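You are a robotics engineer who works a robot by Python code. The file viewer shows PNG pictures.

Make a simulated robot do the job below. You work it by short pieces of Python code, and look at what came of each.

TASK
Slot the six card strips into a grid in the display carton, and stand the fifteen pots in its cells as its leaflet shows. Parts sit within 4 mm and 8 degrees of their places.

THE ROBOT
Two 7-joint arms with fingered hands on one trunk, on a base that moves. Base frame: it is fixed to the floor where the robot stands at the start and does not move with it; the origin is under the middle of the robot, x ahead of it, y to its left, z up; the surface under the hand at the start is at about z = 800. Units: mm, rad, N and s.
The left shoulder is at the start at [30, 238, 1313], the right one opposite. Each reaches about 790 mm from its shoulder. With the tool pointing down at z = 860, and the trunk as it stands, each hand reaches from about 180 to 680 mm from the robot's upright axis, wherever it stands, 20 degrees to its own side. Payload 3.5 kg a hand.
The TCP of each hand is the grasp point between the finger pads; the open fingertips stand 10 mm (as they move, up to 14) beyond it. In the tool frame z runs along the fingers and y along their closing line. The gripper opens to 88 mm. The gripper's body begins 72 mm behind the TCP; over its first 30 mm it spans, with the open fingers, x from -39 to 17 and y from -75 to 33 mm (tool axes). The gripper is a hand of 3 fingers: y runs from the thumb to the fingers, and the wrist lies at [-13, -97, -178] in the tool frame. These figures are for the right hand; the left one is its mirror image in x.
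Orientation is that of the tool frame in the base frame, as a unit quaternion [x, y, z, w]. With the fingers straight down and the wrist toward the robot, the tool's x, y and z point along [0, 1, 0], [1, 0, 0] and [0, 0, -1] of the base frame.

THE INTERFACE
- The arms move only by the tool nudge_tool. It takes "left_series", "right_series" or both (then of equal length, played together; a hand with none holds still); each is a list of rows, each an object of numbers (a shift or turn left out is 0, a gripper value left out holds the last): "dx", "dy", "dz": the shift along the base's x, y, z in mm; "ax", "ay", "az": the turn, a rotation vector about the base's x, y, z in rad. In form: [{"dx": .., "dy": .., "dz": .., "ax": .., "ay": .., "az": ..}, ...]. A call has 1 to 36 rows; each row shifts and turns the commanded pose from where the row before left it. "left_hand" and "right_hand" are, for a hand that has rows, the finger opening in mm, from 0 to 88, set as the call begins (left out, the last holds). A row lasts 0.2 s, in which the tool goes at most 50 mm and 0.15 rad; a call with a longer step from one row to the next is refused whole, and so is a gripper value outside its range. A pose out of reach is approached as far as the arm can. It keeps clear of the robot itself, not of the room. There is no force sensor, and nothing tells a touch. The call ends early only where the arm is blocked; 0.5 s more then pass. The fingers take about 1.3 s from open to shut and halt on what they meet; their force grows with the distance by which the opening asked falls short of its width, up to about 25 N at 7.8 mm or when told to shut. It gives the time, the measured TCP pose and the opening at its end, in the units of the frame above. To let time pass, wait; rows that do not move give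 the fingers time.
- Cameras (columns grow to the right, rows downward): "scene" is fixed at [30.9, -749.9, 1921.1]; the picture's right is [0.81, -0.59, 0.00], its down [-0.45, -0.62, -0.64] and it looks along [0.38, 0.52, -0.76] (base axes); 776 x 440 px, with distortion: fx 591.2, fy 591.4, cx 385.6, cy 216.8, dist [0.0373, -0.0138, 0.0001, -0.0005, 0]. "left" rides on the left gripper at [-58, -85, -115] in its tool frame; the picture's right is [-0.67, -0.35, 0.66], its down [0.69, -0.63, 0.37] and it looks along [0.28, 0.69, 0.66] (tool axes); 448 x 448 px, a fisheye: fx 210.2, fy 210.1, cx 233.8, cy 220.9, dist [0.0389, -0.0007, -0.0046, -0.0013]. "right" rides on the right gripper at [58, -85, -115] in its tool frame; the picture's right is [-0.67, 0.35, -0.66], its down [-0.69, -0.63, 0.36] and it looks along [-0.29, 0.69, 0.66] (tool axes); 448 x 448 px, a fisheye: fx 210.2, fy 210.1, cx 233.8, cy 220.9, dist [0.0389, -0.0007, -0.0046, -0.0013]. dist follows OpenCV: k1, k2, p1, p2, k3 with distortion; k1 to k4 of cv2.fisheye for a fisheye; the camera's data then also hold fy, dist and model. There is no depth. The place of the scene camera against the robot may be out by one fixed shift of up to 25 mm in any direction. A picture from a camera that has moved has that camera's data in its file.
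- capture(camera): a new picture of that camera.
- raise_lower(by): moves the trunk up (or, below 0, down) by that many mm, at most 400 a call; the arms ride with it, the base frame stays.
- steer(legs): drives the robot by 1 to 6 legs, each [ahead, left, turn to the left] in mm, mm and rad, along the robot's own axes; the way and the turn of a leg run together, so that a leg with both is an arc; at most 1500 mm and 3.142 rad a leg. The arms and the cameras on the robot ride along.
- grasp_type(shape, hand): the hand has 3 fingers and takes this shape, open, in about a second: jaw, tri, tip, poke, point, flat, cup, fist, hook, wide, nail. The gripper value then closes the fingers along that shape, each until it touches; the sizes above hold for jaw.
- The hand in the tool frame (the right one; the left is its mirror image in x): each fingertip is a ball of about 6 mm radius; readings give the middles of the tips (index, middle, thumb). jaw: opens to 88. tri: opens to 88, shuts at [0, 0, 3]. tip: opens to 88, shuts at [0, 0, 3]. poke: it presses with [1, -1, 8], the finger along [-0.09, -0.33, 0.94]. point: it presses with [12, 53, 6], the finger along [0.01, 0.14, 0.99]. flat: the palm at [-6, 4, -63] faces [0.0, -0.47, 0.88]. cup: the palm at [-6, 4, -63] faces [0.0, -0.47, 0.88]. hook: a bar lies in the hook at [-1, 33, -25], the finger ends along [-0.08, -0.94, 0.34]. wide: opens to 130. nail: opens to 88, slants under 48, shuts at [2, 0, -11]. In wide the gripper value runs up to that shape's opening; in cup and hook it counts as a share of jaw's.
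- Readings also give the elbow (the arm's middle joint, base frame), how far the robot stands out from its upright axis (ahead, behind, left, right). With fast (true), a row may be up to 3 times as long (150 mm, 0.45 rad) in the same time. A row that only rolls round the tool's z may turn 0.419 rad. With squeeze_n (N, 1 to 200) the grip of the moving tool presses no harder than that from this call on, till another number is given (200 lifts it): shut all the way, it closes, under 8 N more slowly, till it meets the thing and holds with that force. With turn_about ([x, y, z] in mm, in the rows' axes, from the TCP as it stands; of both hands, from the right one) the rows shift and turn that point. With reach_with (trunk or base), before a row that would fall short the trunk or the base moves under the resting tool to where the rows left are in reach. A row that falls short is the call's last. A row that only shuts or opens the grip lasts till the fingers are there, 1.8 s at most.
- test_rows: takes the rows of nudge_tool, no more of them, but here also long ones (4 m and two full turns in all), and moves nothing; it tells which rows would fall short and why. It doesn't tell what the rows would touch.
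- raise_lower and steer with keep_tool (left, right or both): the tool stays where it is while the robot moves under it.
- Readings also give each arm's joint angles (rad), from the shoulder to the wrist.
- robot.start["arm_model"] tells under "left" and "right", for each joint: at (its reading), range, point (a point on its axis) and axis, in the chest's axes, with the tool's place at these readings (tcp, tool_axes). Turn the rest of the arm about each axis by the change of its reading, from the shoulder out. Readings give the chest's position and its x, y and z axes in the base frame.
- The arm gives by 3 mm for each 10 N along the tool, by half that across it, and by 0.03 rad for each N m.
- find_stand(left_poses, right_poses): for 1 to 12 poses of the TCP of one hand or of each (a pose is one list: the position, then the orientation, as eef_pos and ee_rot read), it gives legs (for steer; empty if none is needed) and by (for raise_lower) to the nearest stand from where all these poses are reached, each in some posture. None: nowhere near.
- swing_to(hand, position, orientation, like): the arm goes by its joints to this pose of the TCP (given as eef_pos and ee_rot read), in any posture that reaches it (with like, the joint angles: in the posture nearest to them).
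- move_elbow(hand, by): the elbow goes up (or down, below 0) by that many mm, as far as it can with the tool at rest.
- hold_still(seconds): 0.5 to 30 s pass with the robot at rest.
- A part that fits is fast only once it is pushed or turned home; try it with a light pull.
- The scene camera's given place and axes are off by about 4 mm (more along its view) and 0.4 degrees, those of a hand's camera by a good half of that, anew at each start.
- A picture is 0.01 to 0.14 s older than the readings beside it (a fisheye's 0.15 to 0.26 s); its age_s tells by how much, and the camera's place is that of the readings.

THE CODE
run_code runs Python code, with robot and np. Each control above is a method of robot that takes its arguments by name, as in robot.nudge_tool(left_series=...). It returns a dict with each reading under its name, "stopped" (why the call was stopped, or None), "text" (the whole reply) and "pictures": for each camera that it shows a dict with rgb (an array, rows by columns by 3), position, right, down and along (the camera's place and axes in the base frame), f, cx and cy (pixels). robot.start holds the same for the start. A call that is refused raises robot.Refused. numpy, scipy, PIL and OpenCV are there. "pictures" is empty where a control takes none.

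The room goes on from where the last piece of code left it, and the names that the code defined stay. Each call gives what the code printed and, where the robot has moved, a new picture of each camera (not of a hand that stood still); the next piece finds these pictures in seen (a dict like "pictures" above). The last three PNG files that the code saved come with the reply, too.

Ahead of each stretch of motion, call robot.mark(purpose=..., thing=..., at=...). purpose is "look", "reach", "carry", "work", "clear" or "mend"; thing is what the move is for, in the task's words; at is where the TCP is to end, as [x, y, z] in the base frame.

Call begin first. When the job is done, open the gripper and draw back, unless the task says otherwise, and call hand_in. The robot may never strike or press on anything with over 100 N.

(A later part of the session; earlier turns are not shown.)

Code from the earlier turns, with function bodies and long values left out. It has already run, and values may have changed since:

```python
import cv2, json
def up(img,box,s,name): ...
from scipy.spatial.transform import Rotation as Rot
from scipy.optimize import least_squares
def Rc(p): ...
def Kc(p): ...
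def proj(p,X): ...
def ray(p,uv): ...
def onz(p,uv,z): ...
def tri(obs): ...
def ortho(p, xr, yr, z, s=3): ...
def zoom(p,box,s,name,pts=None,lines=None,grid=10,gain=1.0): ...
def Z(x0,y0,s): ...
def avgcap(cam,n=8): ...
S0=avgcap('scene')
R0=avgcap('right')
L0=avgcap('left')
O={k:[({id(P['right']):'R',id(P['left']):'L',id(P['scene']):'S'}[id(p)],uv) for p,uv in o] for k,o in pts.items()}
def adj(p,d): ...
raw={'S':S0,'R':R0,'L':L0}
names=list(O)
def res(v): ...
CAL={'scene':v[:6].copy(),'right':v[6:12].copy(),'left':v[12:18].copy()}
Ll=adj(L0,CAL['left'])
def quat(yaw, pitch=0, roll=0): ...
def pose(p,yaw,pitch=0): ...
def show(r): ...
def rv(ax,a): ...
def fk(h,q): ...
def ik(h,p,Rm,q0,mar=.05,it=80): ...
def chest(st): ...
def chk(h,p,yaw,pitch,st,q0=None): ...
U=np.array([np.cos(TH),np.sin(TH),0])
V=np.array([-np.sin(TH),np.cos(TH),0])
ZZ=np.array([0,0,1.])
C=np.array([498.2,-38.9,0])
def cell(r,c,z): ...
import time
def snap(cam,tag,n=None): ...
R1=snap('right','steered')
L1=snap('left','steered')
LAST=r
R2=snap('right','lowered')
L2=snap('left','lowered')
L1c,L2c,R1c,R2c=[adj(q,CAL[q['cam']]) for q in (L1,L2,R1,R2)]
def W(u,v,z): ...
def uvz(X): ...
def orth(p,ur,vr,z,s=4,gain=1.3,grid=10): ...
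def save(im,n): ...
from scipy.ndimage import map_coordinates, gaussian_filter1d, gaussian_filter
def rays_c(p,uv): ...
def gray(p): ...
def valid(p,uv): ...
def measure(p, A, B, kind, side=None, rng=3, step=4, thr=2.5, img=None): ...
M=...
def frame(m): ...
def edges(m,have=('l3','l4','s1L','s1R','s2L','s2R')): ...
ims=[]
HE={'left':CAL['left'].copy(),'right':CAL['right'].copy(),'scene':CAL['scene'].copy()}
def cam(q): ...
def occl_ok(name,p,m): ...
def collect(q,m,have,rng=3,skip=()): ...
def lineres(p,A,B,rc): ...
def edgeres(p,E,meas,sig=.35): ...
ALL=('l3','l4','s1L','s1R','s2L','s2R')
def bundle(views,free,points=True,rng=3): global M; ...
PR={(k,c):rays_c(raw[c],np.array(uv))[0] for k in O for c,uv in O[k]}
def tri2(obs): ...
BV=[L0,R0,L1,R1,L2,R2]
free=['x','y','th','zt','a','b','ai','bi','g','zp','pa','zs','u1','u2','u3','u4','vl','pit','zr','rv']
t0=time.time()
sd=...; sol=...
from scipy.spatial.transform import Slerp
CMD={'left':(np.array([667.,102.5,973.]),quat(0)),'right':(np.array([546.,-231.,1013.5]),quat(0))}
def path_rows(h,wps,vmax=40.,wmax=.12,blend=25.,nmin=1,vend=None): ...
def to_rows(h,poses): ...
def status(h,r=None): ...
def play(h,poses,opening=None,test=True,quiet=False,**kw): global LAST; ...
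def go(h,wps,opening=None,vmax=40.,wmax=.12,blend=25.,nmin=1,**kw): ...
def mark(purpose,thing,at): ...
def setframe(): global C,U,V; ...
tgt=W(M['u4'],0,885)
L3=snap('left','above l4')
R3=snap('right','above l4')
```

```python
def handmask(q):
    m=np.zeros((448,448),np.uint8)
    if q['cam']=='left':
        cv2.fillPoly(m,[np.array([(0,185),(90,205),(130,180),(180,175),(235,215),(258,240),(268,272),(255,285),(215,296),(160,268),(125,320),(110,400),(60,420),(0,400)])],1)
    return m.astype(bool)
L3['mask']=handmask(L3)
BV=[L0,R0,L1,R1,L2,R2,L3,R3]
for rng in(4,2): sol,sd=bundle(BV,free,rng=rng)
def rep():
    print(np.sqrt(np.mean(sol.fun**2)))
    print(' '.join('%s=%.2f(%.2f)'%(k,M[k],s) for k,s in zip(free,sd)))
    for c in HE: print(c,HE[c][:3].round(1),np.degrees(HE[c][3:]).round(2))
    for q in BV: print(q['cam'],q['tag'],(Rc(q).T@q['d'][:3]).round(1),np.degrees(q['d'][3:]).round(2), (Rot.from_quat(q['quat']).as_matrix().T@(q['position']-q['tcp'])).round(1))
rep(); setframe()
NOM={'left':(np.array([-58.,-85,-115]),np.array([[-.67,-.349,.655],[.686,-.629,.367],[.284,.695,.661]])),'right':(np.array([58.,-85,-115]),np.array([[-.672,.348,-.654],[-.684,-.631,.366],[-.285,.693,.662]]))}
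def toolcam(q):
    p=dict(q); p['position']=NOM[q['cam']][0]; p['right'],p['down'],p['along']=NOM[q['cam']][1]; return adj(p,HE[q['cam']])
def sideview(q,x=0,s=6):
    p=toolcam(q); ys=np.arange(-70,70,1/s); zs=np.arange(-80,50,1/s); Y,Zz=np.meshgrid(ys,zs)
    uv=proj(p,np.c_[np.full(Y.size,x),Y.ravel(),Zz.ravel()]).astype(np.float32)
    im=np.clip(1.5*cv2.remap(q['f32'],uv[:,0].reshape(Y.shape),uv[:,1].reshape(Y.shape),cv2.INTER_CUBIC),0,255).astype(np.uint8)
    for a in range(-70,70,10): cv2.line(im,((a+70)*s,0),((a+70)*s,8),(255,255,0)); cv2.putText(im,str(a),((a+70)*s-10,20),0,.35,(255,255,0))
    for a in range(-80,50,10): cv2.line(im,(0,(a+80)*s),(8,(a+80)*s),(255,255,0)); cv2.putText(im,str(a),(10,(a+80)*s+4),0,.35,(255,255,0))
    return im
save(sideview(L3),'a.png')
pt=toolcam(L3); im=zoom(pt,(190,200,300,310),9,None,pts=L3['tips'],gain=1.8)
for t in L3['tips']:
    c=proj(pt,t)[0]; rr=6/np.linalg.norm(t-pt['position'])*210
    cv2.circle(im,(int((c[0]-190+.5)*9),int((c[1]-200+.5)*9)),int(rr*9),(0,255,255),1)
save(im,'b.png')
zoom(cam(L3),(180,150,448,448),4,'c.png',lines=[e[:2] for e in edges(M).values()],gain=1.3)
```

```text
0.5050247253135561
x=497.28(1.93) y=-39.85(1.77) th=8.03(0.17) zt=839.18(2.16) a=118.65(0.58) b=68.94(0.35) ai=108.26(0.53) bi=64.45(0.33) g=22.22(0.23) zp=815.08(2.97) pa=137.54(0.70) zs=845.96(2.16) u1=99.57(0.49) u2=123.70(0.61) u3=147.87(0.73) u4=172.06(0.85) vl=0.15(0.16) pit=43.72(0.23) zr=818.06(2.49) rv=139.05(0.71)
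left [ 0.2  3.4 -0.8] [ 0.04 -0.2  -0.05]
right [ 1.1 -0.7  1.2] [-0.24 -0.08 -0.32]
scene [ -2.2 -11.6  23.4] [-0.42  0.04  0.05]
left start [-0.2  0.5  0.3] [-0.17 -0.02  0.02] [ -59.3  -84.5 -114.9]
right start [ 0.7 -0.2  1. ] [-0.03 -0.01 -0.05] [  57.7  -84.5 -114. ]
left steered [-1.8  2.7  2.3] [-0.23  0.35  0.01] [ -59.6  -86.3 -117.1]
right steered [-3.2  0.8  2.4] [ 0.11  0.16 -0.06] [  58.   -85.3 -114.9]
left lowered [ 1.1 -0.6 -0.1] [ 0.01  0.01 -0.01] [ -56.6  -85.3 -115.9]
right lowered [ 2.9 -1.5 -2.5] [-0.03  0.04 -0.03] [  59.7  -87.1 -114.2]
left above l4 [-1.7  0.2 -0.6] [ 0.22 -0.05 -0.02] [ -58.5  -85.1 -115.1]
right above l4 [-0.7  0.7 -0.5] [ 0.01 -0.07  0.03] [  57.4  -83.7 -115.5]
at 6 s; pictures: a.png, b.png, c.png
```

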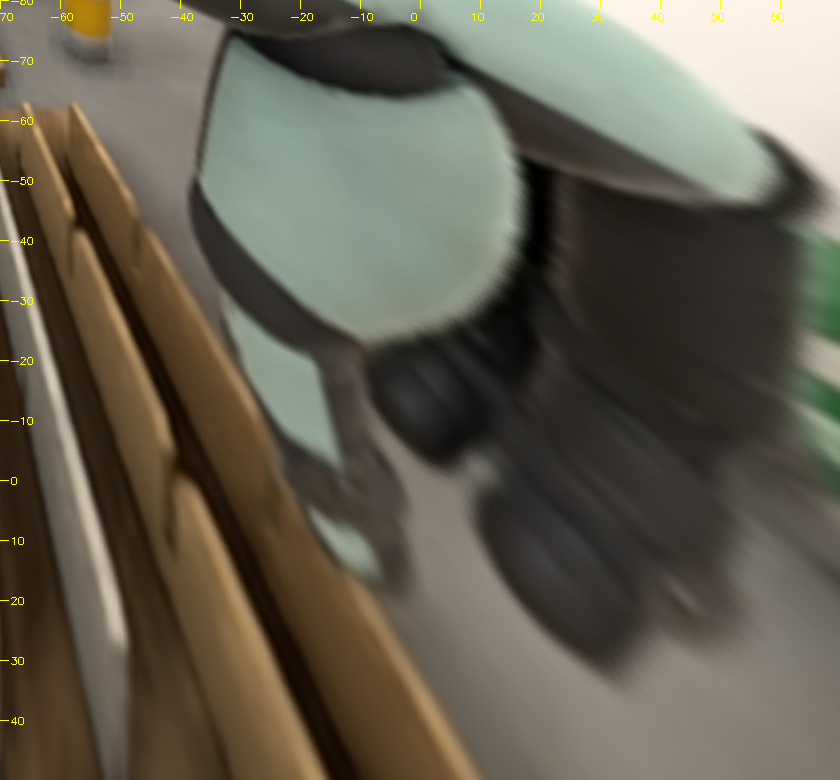

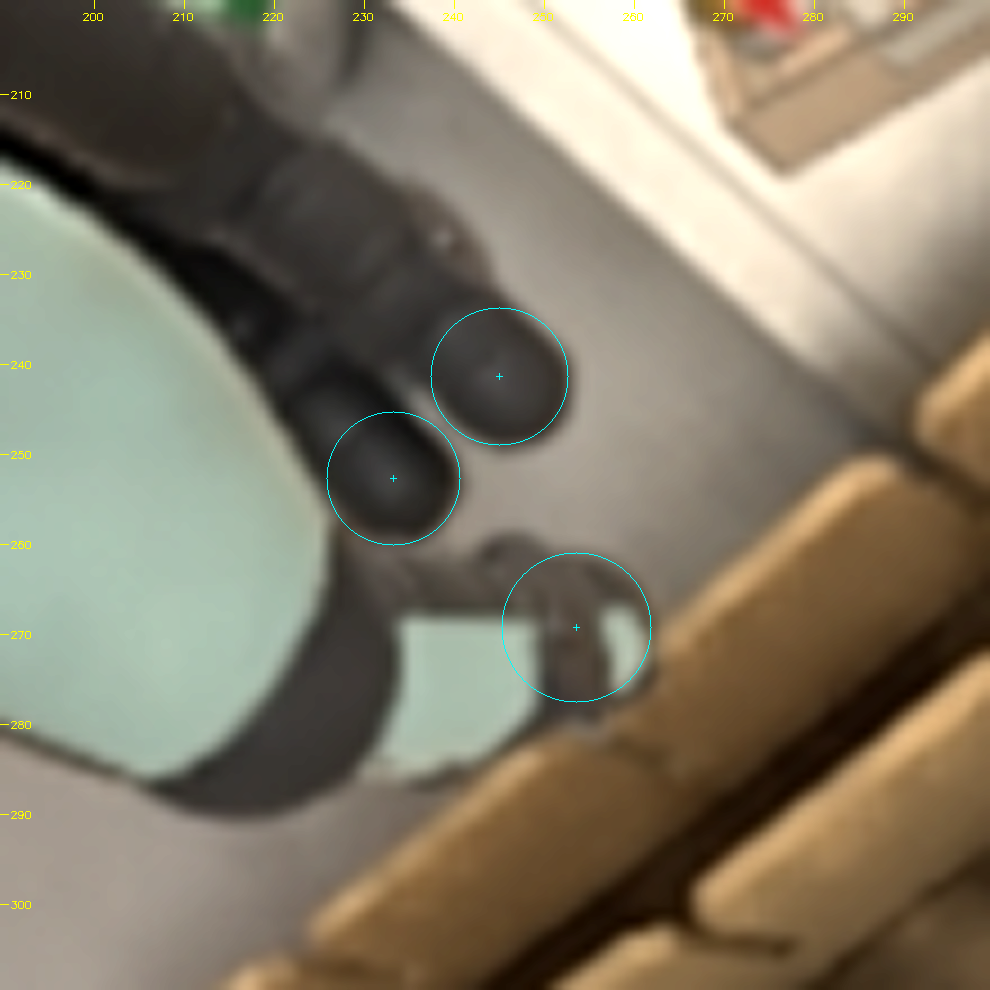

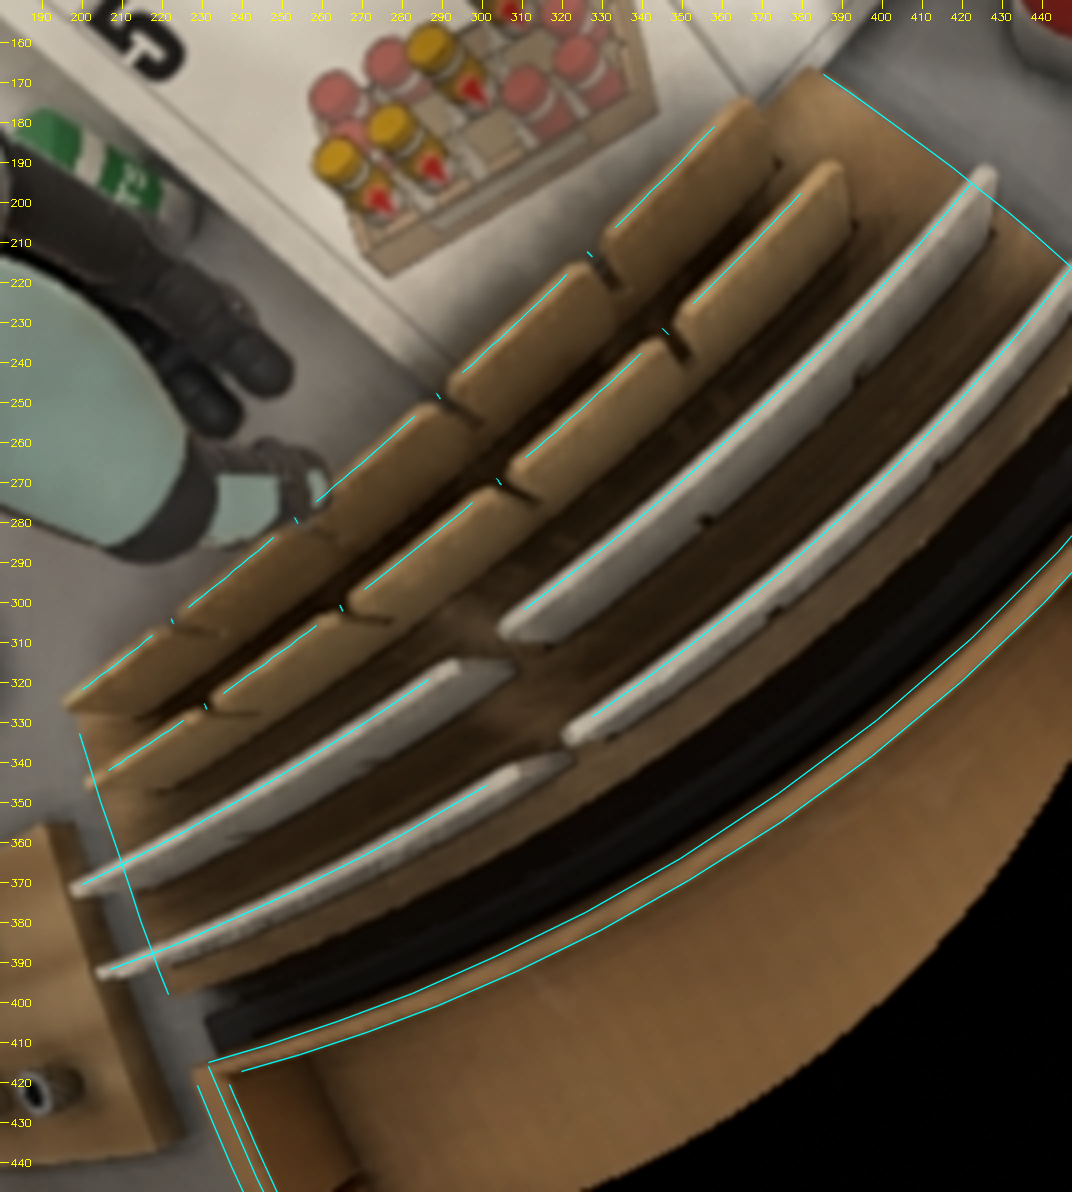

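```python
print(R2['tcp'],R3['tcp'],R2['quat'],R3['quat'])
def tcp_of(q):
    p=cam(q); t=toolcam(q); Rt=Rc(p).T@Rc(t)
    return p['position']-Rt@t['position'],Rot.from_matrix(Rt)
def cam_from(q,pos,Rq):
    t=toolcam(q); p=dict(q); Rt=Rq.as_matrix(); p['position']=pos+Rt@t['position']; p['right'],p['down'],p['along']=Rc(t)@Rt.T; return p
def setd(q,p):
    Rm=Rc(q); q['d']=np.r_[Rm@(p['position']-q['position']),Rot.from_matrix(Rm@Rc(p).T).as_rotvec()]-HE[q['cam']]
def locate(q,have=None,skip=None,init=None,verbose=True):
    if have is not None: q['have']=have
    if skip is not None: q['skip']=skip
    h=q['cam']; q.setdefault('cmd',CMD[h])
    if 'mask' not in q: q['mask']=handmask(q)
    p0=cam_from(q,(q['tcp']+q['cmd'][0])/2 if init is None else init,Rot.from_quat(q['quat'])); setd(q,p0); d0=q['d'].copy(); E=edges(M)
    for rng in(3.5,2,1.5):
        q['meas']=collect(q,M,q.get('have',ALL),rng,q.get('skip',()))
        f=lambda d:np.r_[edgeres(adj(q,HE[h]+d),E,q['meas']),(d-d0)/np.r_[[1.2]*3,[.003]*3]]
        s=least_squares(f,q['d'],loss='soft_l1',x_scale='jac'); q['d']=s.x
    pos,Rq=tcp_of(q); q['vis']=(pos,Rq)
    if verbose: print(h,q['tag'],'uvz',uvz(pos).round(2),'vis-cmd',uvd(pos-q['cmd'][0]).round(2),'read-cmd',uvd(q['tcp']-q['cmd'][0]).round(2),'rot vis-cmd',np.degrees(uvd((Rq*q['cmd'][1].inv()).as_rotvec())).round(2),'rms %.2f n %d'%(np.sqrt(np.mean(s.fun**2)),len(s.fun)))
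    return pos,Rq
def uvd(d): return np.array([d@U,d@V,d[2]])
pos,Rq=locate(L3); locate(R3); locate(R2)
off=pos-CMD['left'][0]
tgt=W(M['u4']+.7,0,860)-off
go('left',[(tgt,quat(M['th']))],opening=9,vmax=20)
L4=snap('left','at l4'); pos,Rq=locate(L4)
zoom(cam(L4),(180,150,448,448),4,'a.png',lines=[e[:2] for e in edges(M).values()],gain=1.3)
```

```text
[ 545.9 -231.4 1014.2] [ 544.8 -231.3 1012.4] [0.706 0.708 0.    0.001] [0.706 0.708 0.    0.   ]
left above l4 uvz [ 1.6927e+02 -4.6000e-01  8.8616e+02] vis-cmd [-0.95  0.01  1.16] read-cmd [0.3  0.72 1.3 ] rot vis-cmd [ 0.12 -0.04 -0.08] rms 0.40 n 358
right above l4 uvz [  20.74 -196.35 1012.25] vis-cmd [-0.8  -0.27 -1.25] read-cmd [-1.23 -0.13 -1.1 ] rot vis-cmd [ 0.03 -0.    0.12] rms 0.33 n 281
right lowered uvz [  22.36 -197.23 1011.11] vis-cmd [ 0.82 -1.15 -2.39] read-cmd [-0.15 -0.38  0.7 ] rot vis-cmd [-0.2   0.1   0.07] rms 0.42 n 281
left cmd [669.3 -15.6 858.8] read-cmd [-0.7  1.8  0.7] rot [ 0.06  0.25 -0.08] gap 7.8 tips [[-5.5, 11.2, 4.3], [9.6, 10.1, 4.2], [0.4, -10.2, 2.8]] q [0.862, 0.169, -0.908, 1.414, 0.688, -1.801, 1.78] elbow [423.3, 234.9, 1019.0] chest [148.3, -0.8, 1220.1] t 7.1  
left at l4 uvz [1.7226e+02 7.7000e-01 8.6165e+02] vis-cmd [-1.45  0.78  2.81] read-cmd [-0.44  1.88  0.66] rot vis-cmd [ 0.39 -0.25 -0.14] rms 0.56 n 375
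at 7 s; pictures: scene, left, a.png
```

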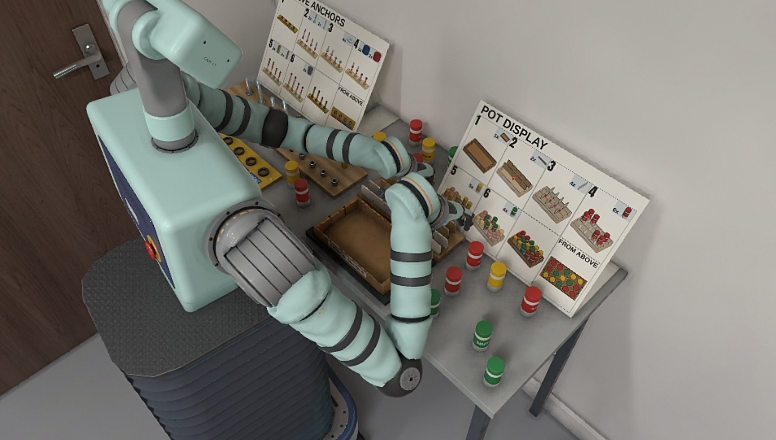

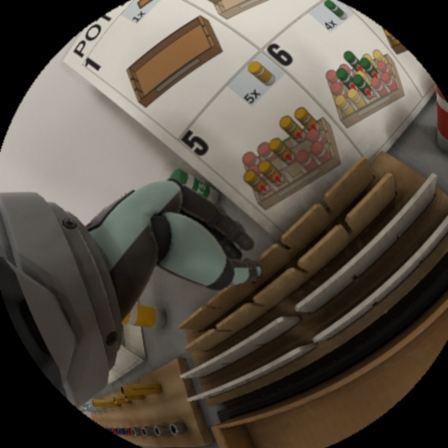

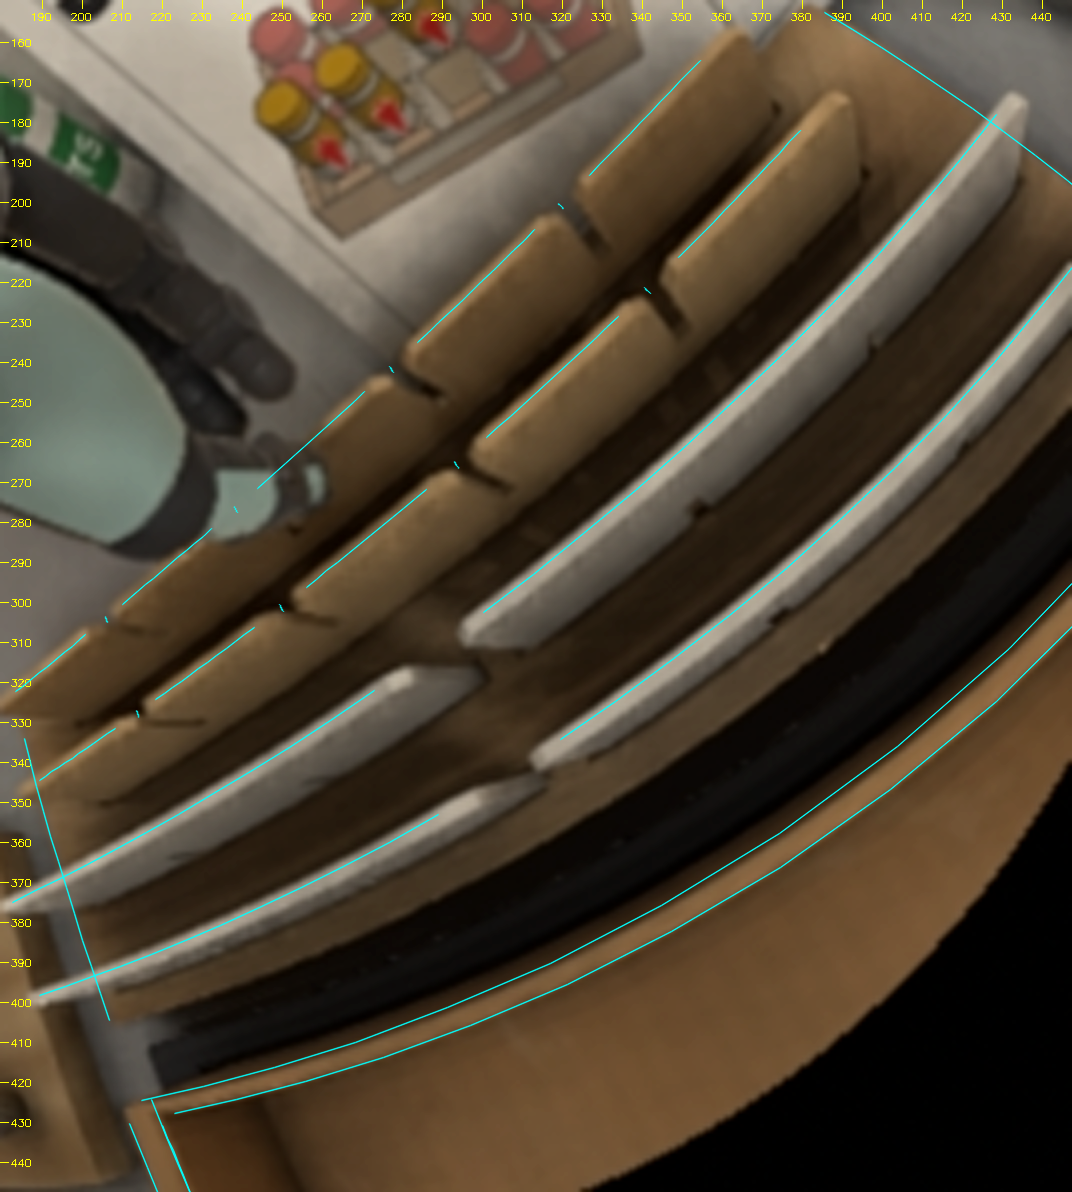

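```python
def faceview(p,u,vr,zr,s=6,gain=1.8,axis='u'):
    vs=np.arange(vr[1],vr[0],-1/s); zs=np.arange(zr[1],zr[0],-1/s); Vv,Zz=np.meshgrid(vs,zs)
    X=C+U*u+Vv.reshape(-1,1)*V+Zz.reshape(-1,1)*ZZ if axis=='u' else C+V*u+Vv.reshape(-1,1)*U+Zz.reshape(-1,1)*ZZ
    uv=proj(p,X).astype(np.float32)
    im=np.clip(gain*cv2.remap(p['f32'],uv[:,0].reshape(Vv.shape),uv[:,1].reshape(Vv.shape),cv2.INTER_CUBIC),0,255).astype(np.uint8)
    for a in range(int(vr[0])//10*10,int(vr[1]),10): x=int((vr[1]-a)*s); cv2.line(im,(x,0),(x,8),(255,255,0)); cv2.putText(im,str(a),(x-10,20),0,.35,(255,255,0))
    for a in range(int(zr[0])//10*10,int(zr[1]),10): y=int((zr[1]-a)*s); cv2.line(im,(0,y),(8,y),(255,255,0)); cv2.putText(im,str(a),(10,y+4),0,.35,(255,255,0))
    return im
save(np.vstack([faceview(cam(L4),M['u4']-2,(-140,60),(800,860)),faceview(cam(L4),M['u3']-2,(-140,60),(800,860)),faceview(cam(R3),M['u3']-2,(-140,60),(800,860),gain=1.4),faceview(cam(R3),M['u1']-2,(-140,60),(800,860),gain=1.2)]),'a.png')
save(np.vstack([orth(cam(L4),(50,190),(-140,60),M['zs'],s=6,gain=1.6)]),'b.png')
zoom(L4,(270,150,448,350),7,'c.png',gain=1.7)
print(L4['age_s'],L4['sd'],L3['sd'])
```

```text
0.224 3.374785253376116 2.323614606947637
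at 7 s; pictures: a.png, b.png, c.png
```

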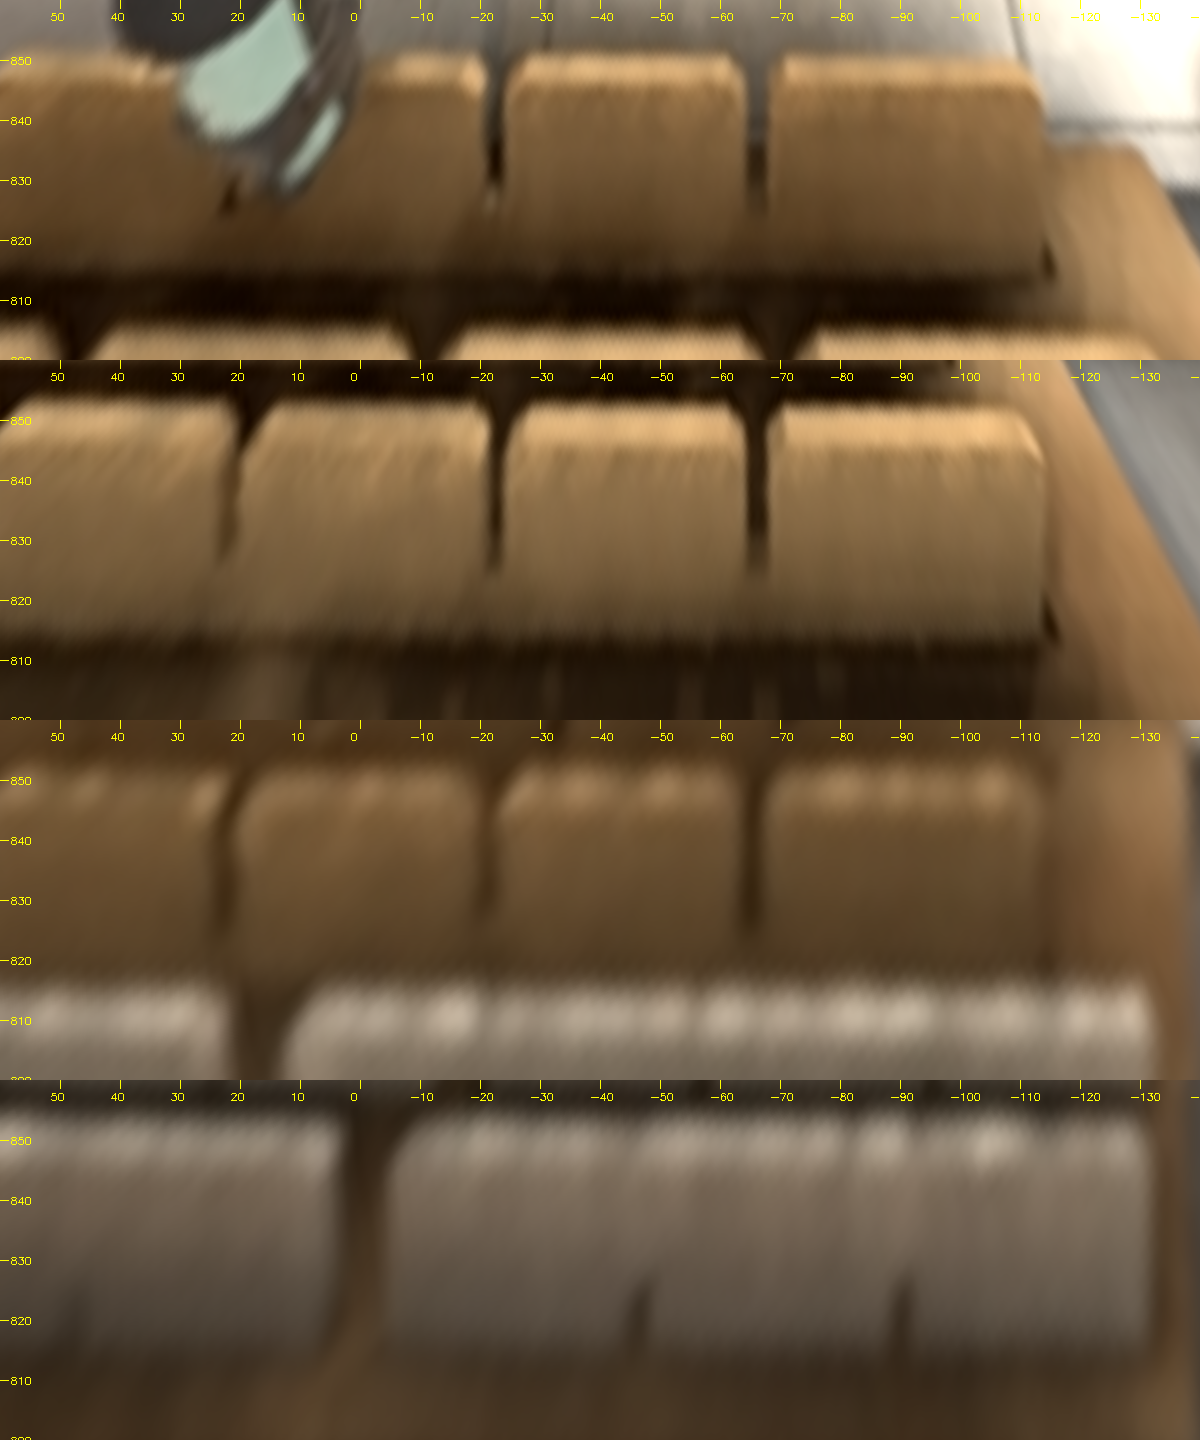

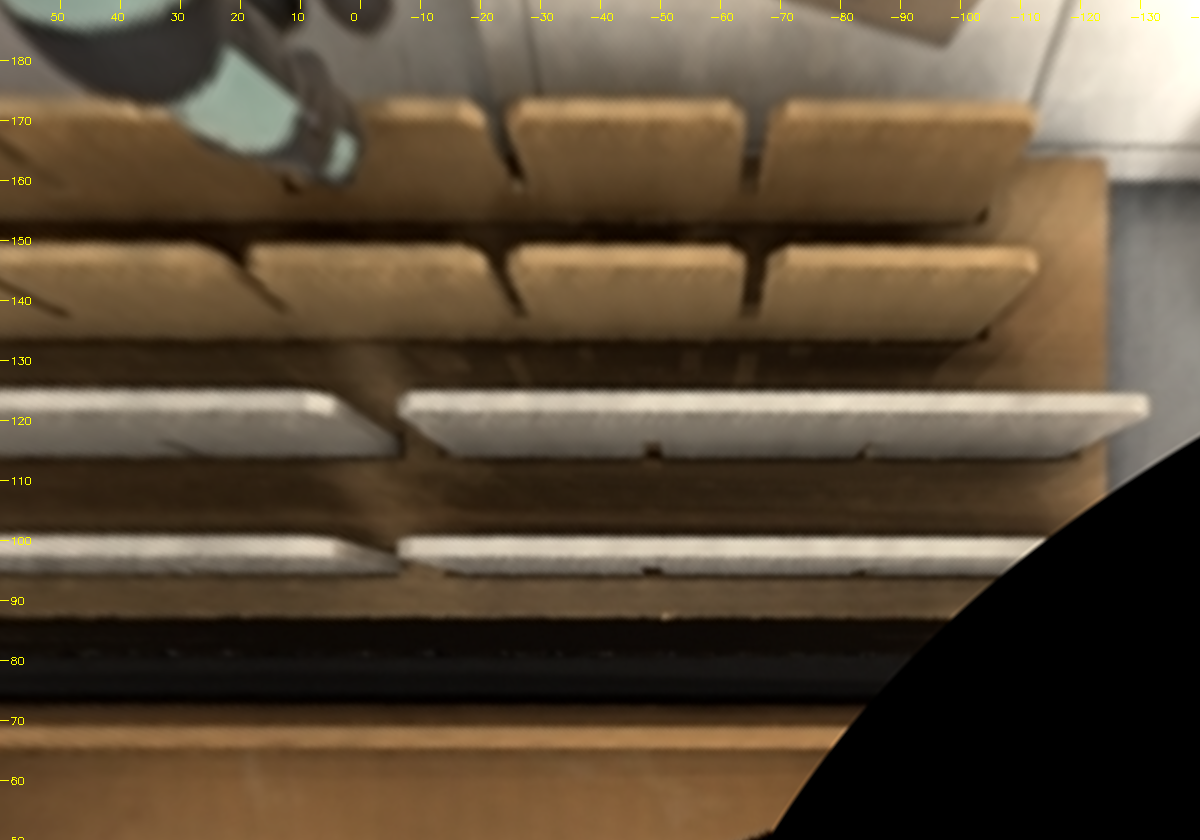

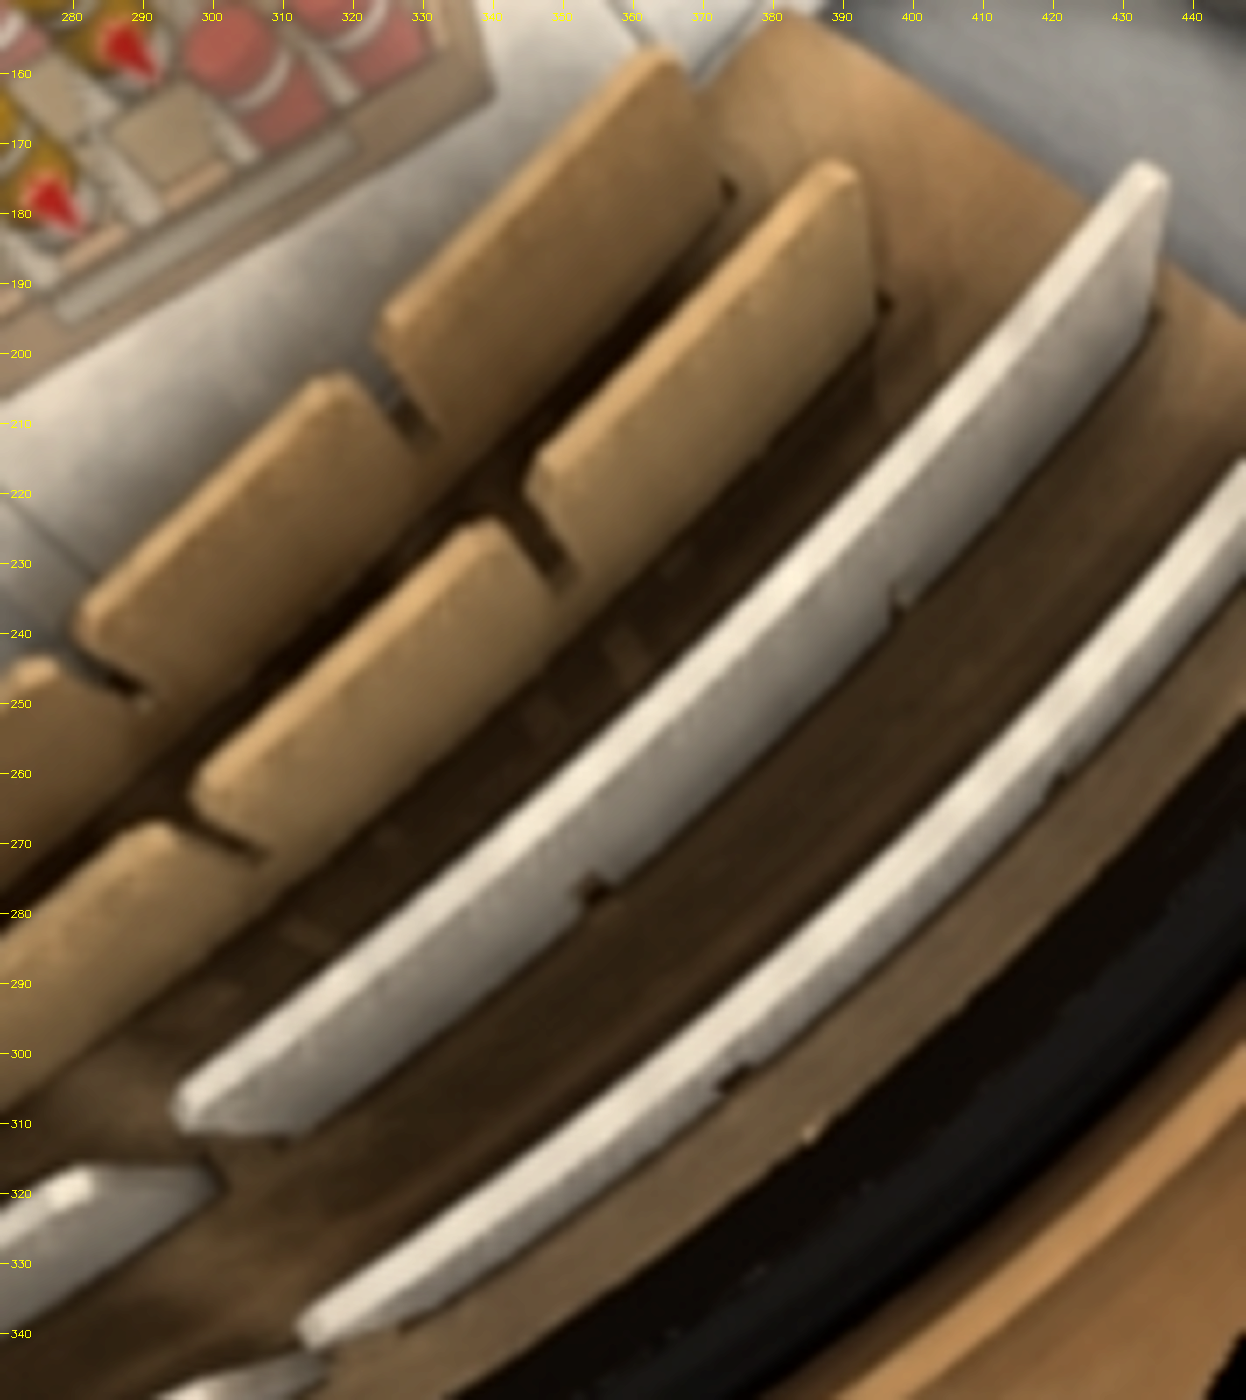

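```python
def rel(h,du=0,dv=0,dz=0): return CMD[h][0]+U*du+V*dv+ZZ*dz
def grip(h,opening,n=1,**kw): return play(h,[CMD[h]]*n,opening,test=False,**kw)
tgt=rel('left',0,-.7,-21); mark('reach','long card strip',tgt)
go('left',[(tgt,)],vmax=12)
L5=snap('left','down l4')
grip('left',0)
L6=snap('left','grip l4')
save(np.hstack([zoom(L5,(180,180,330,340),5,None,gain=1.7),zoom(L6,(180,180,330,340),5,None,gain=1.7)]),'a.png')
```

```text
left cmd [669.4 -16.3 837.8] read-cmd [0.  2.6 0.1] rot [ 0.06  0.25 -0.08] gap 7.8 tips [[-5.5, 11.2, 4.3], [8.5, 9.8, 3.1], [0.4, -10.2, 2.8]] q [0.852, 0.162, -0.937, 1.361, 0.644, -1.726, 1.772] elbow [421.6, 231.6, 1019.1] chest [148.3, -0.8, 1220.0] t 7.9  
left cmd [669.4 -16.3 837.8] read-cmd [0.1 2.5 0.3] rot [ 0.06  0.25 -0.08] gap 0.1 tips [[-6.8, 3.8, 2.5], [9.1, 4.7, 2.6], [-0.8, -5.1, 1.9]] q [0.852, 0.162, -0.937, 1.363, 0.644, -1.726, 1.772] elbow [421.6, 231.6, 1019.1] chest [148.4, -0.8, 1220.0] t 8.8
at 9 s; pictures: scene, left, a.png
```

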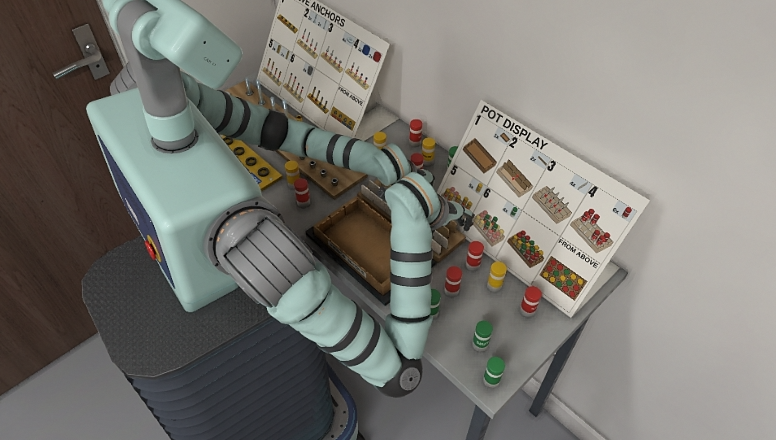

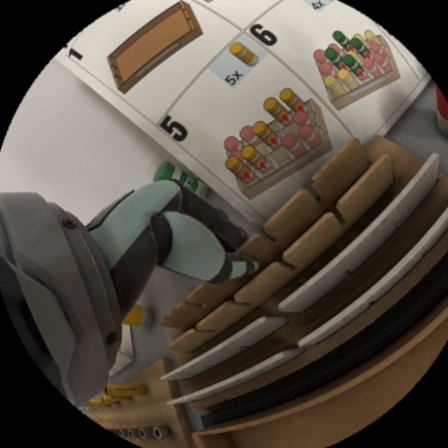

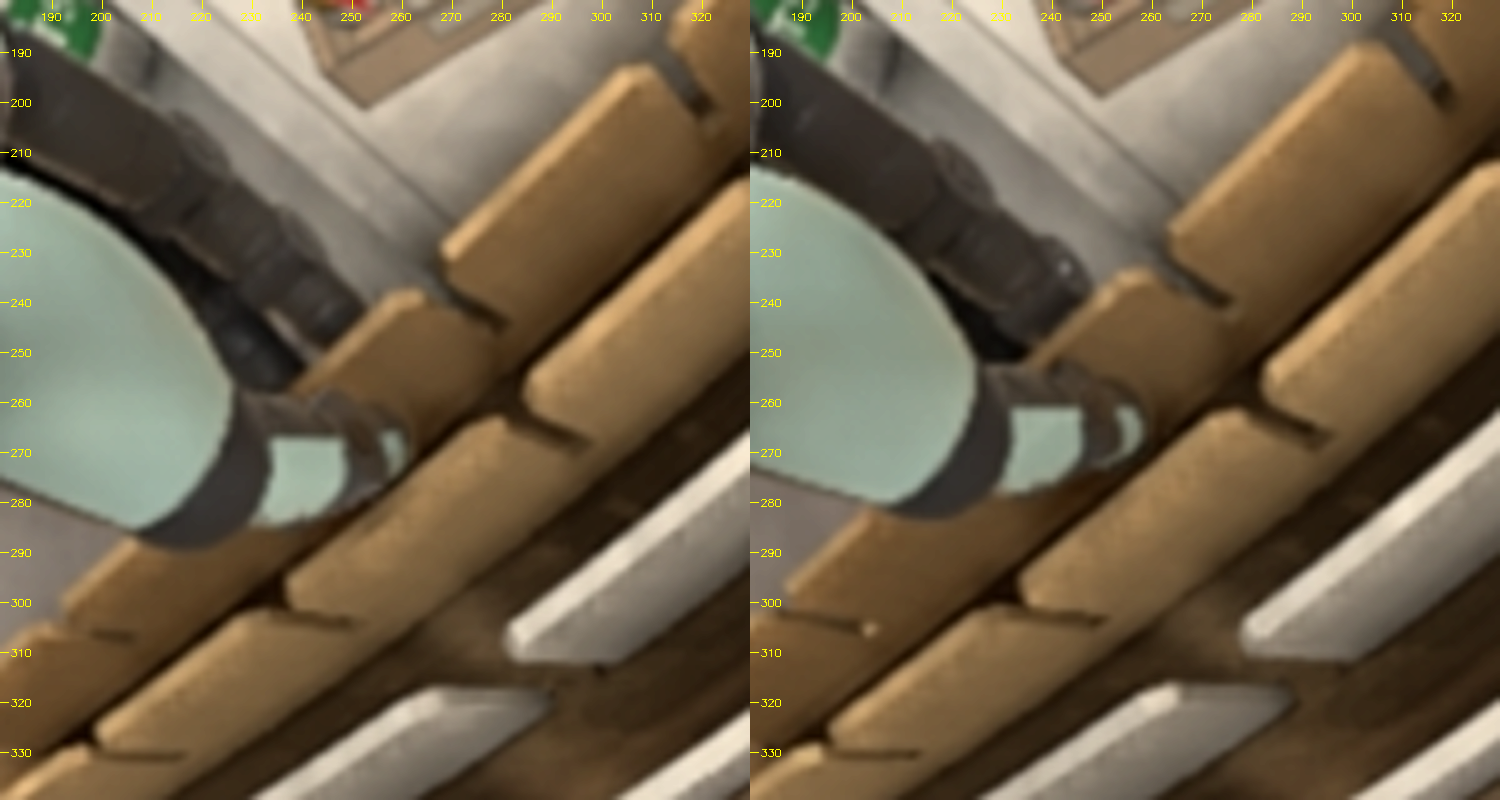

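```python
pos,Rq=locate(L6,have=('l3','s1L','s1R','s2L','s2R'))
def go(h,wps,opening=None,vmax=40.,wmax=.12,blend=25.,nmin=1,settle=0,pre=(),**kw):
    old=CMD[h]; ps=list(pre)
    if ps: CMD[h]=ps[-1]
    ps+=path_rows(h,wps,vmax,wmax,blend,nmin); CMD[h]=old
    return play(h,ps+[ps[-1]]*settle,opening,**kw)
def lift(h,dzs): return [(rel(h,dz=d),CMD[h][1]) for d in dzs]
tgt=rel('left',M['g']-M['u4'],0,47); mark('carry','long card strip',tgt)
go('left',[(rel('left',0,0,62),),(rel('left',-105,0,62),),(tgt,)],pre=lift('left',[4,12,26]),vmax=30,blend=10,settle=2)
L7=snap('left','over g1'); R7=snap('right','over g1')
zoom(L7,(140,90,448,448),3,'a.png',gain=1.5,grid=20)
zoom(R7,(0,90,200,340),5,'b.png',gain=1.3,grid=20)
```

```text
left grip l4 uvz [1.7246e+02 2.3000e-01 8.4015e+02] vis-cmd [-1.25  0.95  2.32] read-cmd [0.46 2.46 0.26] rot vis-cmd [ 0.46 -0.46 -0.15] rms 0.55 n 353
left cmd [521.  -37.2 884.8] read-cmd [-0.9  0.3  0.9] rot [ 0.06  0.25 -0.08] gap 0.1 tips [[-5.2, 3.5, 4.1], [9.6, 5.8, 2.5], [-0.8, -5.1, 1.9]] q [0.545, 0.052, -0.97, 1.901, 0.709, -2.405, 2.091] elbow [341.0, 217.9, 955.6] chest [147.8, -0.9, 1219.9] t 11.6
at 12 s; pictures: scene, left, a.png, b.png
```

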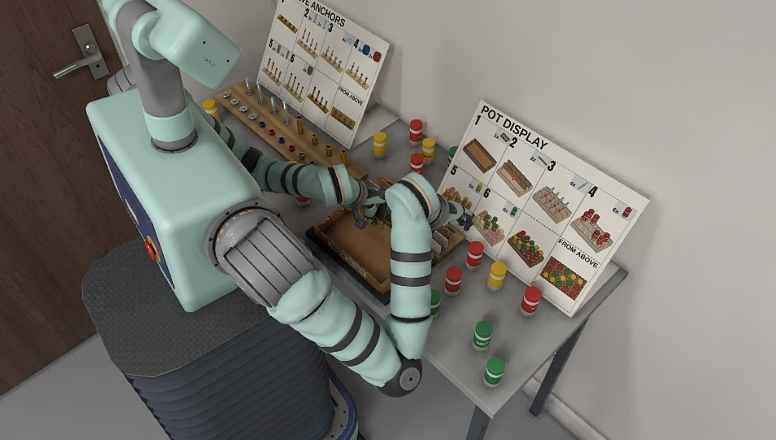

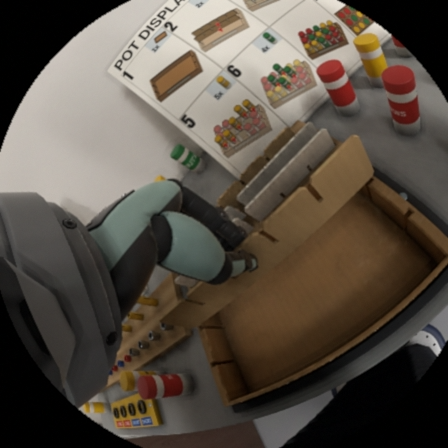

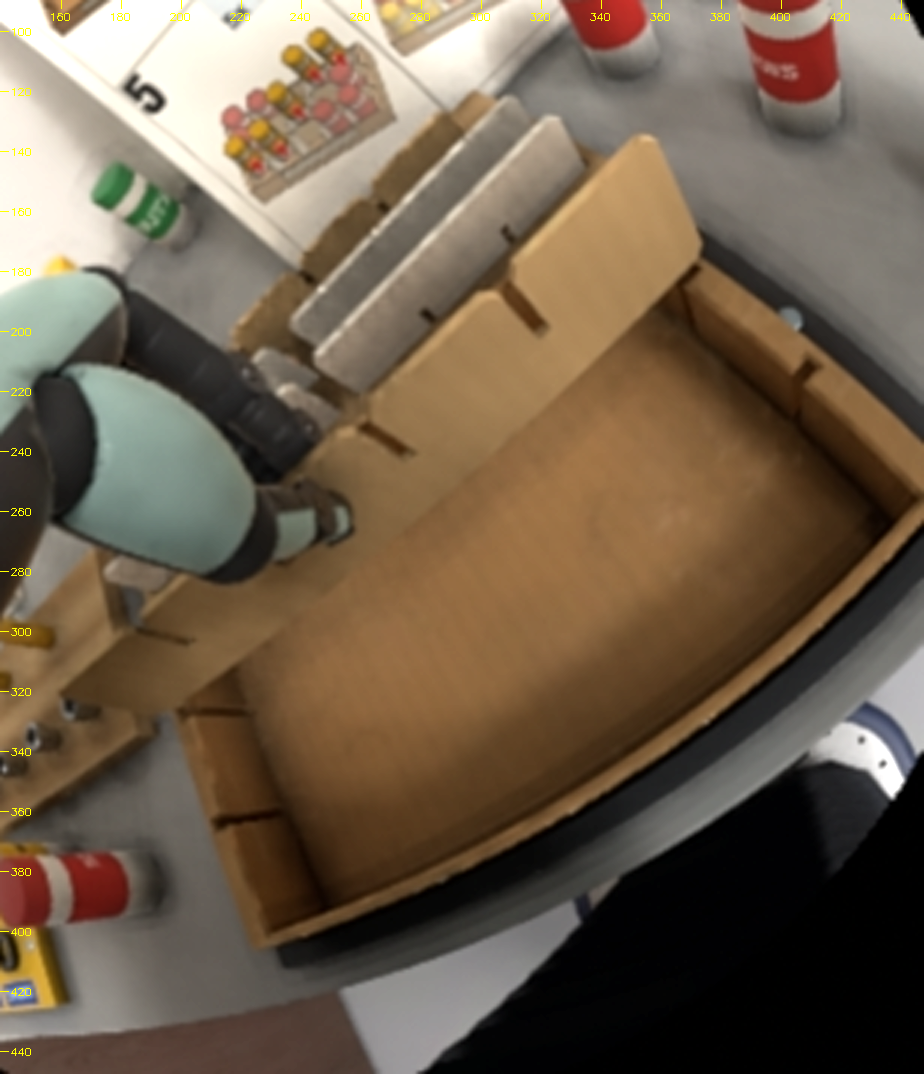

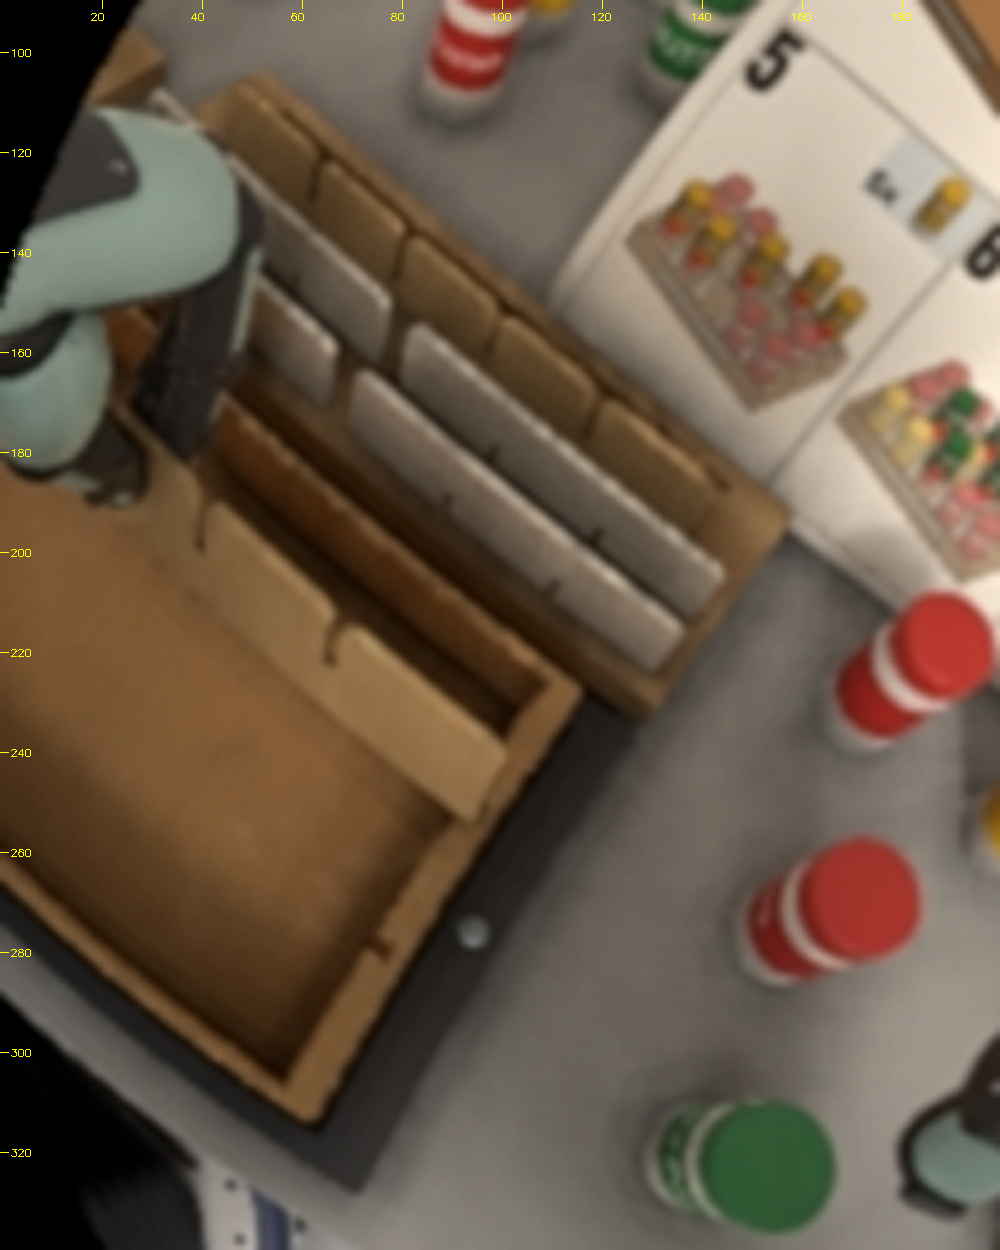

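```python
def measure_rgb(p,A,B,rng=3,step=3,thr=2.):
    if 'spl' not in p:
        from scipy.ndimage import spline_filter
        p['spl']=[spline_filter(p['f32'][...,c].astype(float),3) for c in range(3)]
    L=np.linalg.norm(np.diff(proj(p,np.linspace(A,B,9)),axis=0),axis=1).sum()
    n=max(1,int(L/step)); ts=(np.arange(n)+.5)/n; X=A+np.outer(ts,B-A)
    uv=proj(p,X); t=proj(p,X+(B-A)/np.linalg.norm(B-A)*.1)-uv; t/=np.linalg.norm(t,axis=1)[:,None]; nn=np.c_[-t[:,1],t[:,0]]
    ok=valid(p,uv); uv,t,nn=uv[ok],t[ok],nn[ok]
    if not len(uv): return np.zeros((0,2))
    s=np.arange(-rng-3,rng+3.01,.2); a=np.linspace(-.5,.5,5)*min(step,L)
    Q=uv[:,None,None,:]+s[None,:,None,None]*nn[:,None,None,:]+a[None,None,:,None]*t[:,None,None,:]
    d=np.sqrt(sum((gaussian_filter1d(map_coordinates(g,[Q[...,1],Q[...,0]],order=3,mode='nearest',prefilter=False).mean(2),2.5,axis=1,order=1)/.2)**2 for g in p['spl'])/3)
    out=[]
    for i in range(len(uv)):
        e=d[i]; pk=[j for j in range(15,len(s)-15) if e[j]>e[j-1] and e[j]>=e[j+1] and e[j]>thr]
        if not pk: continue
        j=max(pk,key=lambda j:e[j]*np.exp(-.5*(s[j]/(rng*.7))**2))
        o=s[j]+.2*.5*(e[j-1]-e[j+1])/(e[j-1]-2*e[j]+e[j+1]); out.append(uv[i]+o*nn[i])
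    return np.array(out).reshape(-1,2)
SP=dict(Ll=113.,H=40.,t=3.,pit=43.8,sd=21.)
# strip frame: origin at the middle of the top edge; columns: n (normal), s (length), up
def long_pts(X,Rs,sp=SP):
    return lambda n,s,h:X+Rs@np.array([n,s,h])
l7=Z(140,90,3); r7=Z(0,90,5)
zoom(L7,(330,125,440,260),8,'a.png',gain=1.4)
zoom(L7,(150,270,270,410),8,'b.png',gain=1.7)
zoom(R7,(30,180,125,295),9,'c.png',gain=1.5)
```

```text
at 12 s; pictures: a.png, b.png, c.png
```

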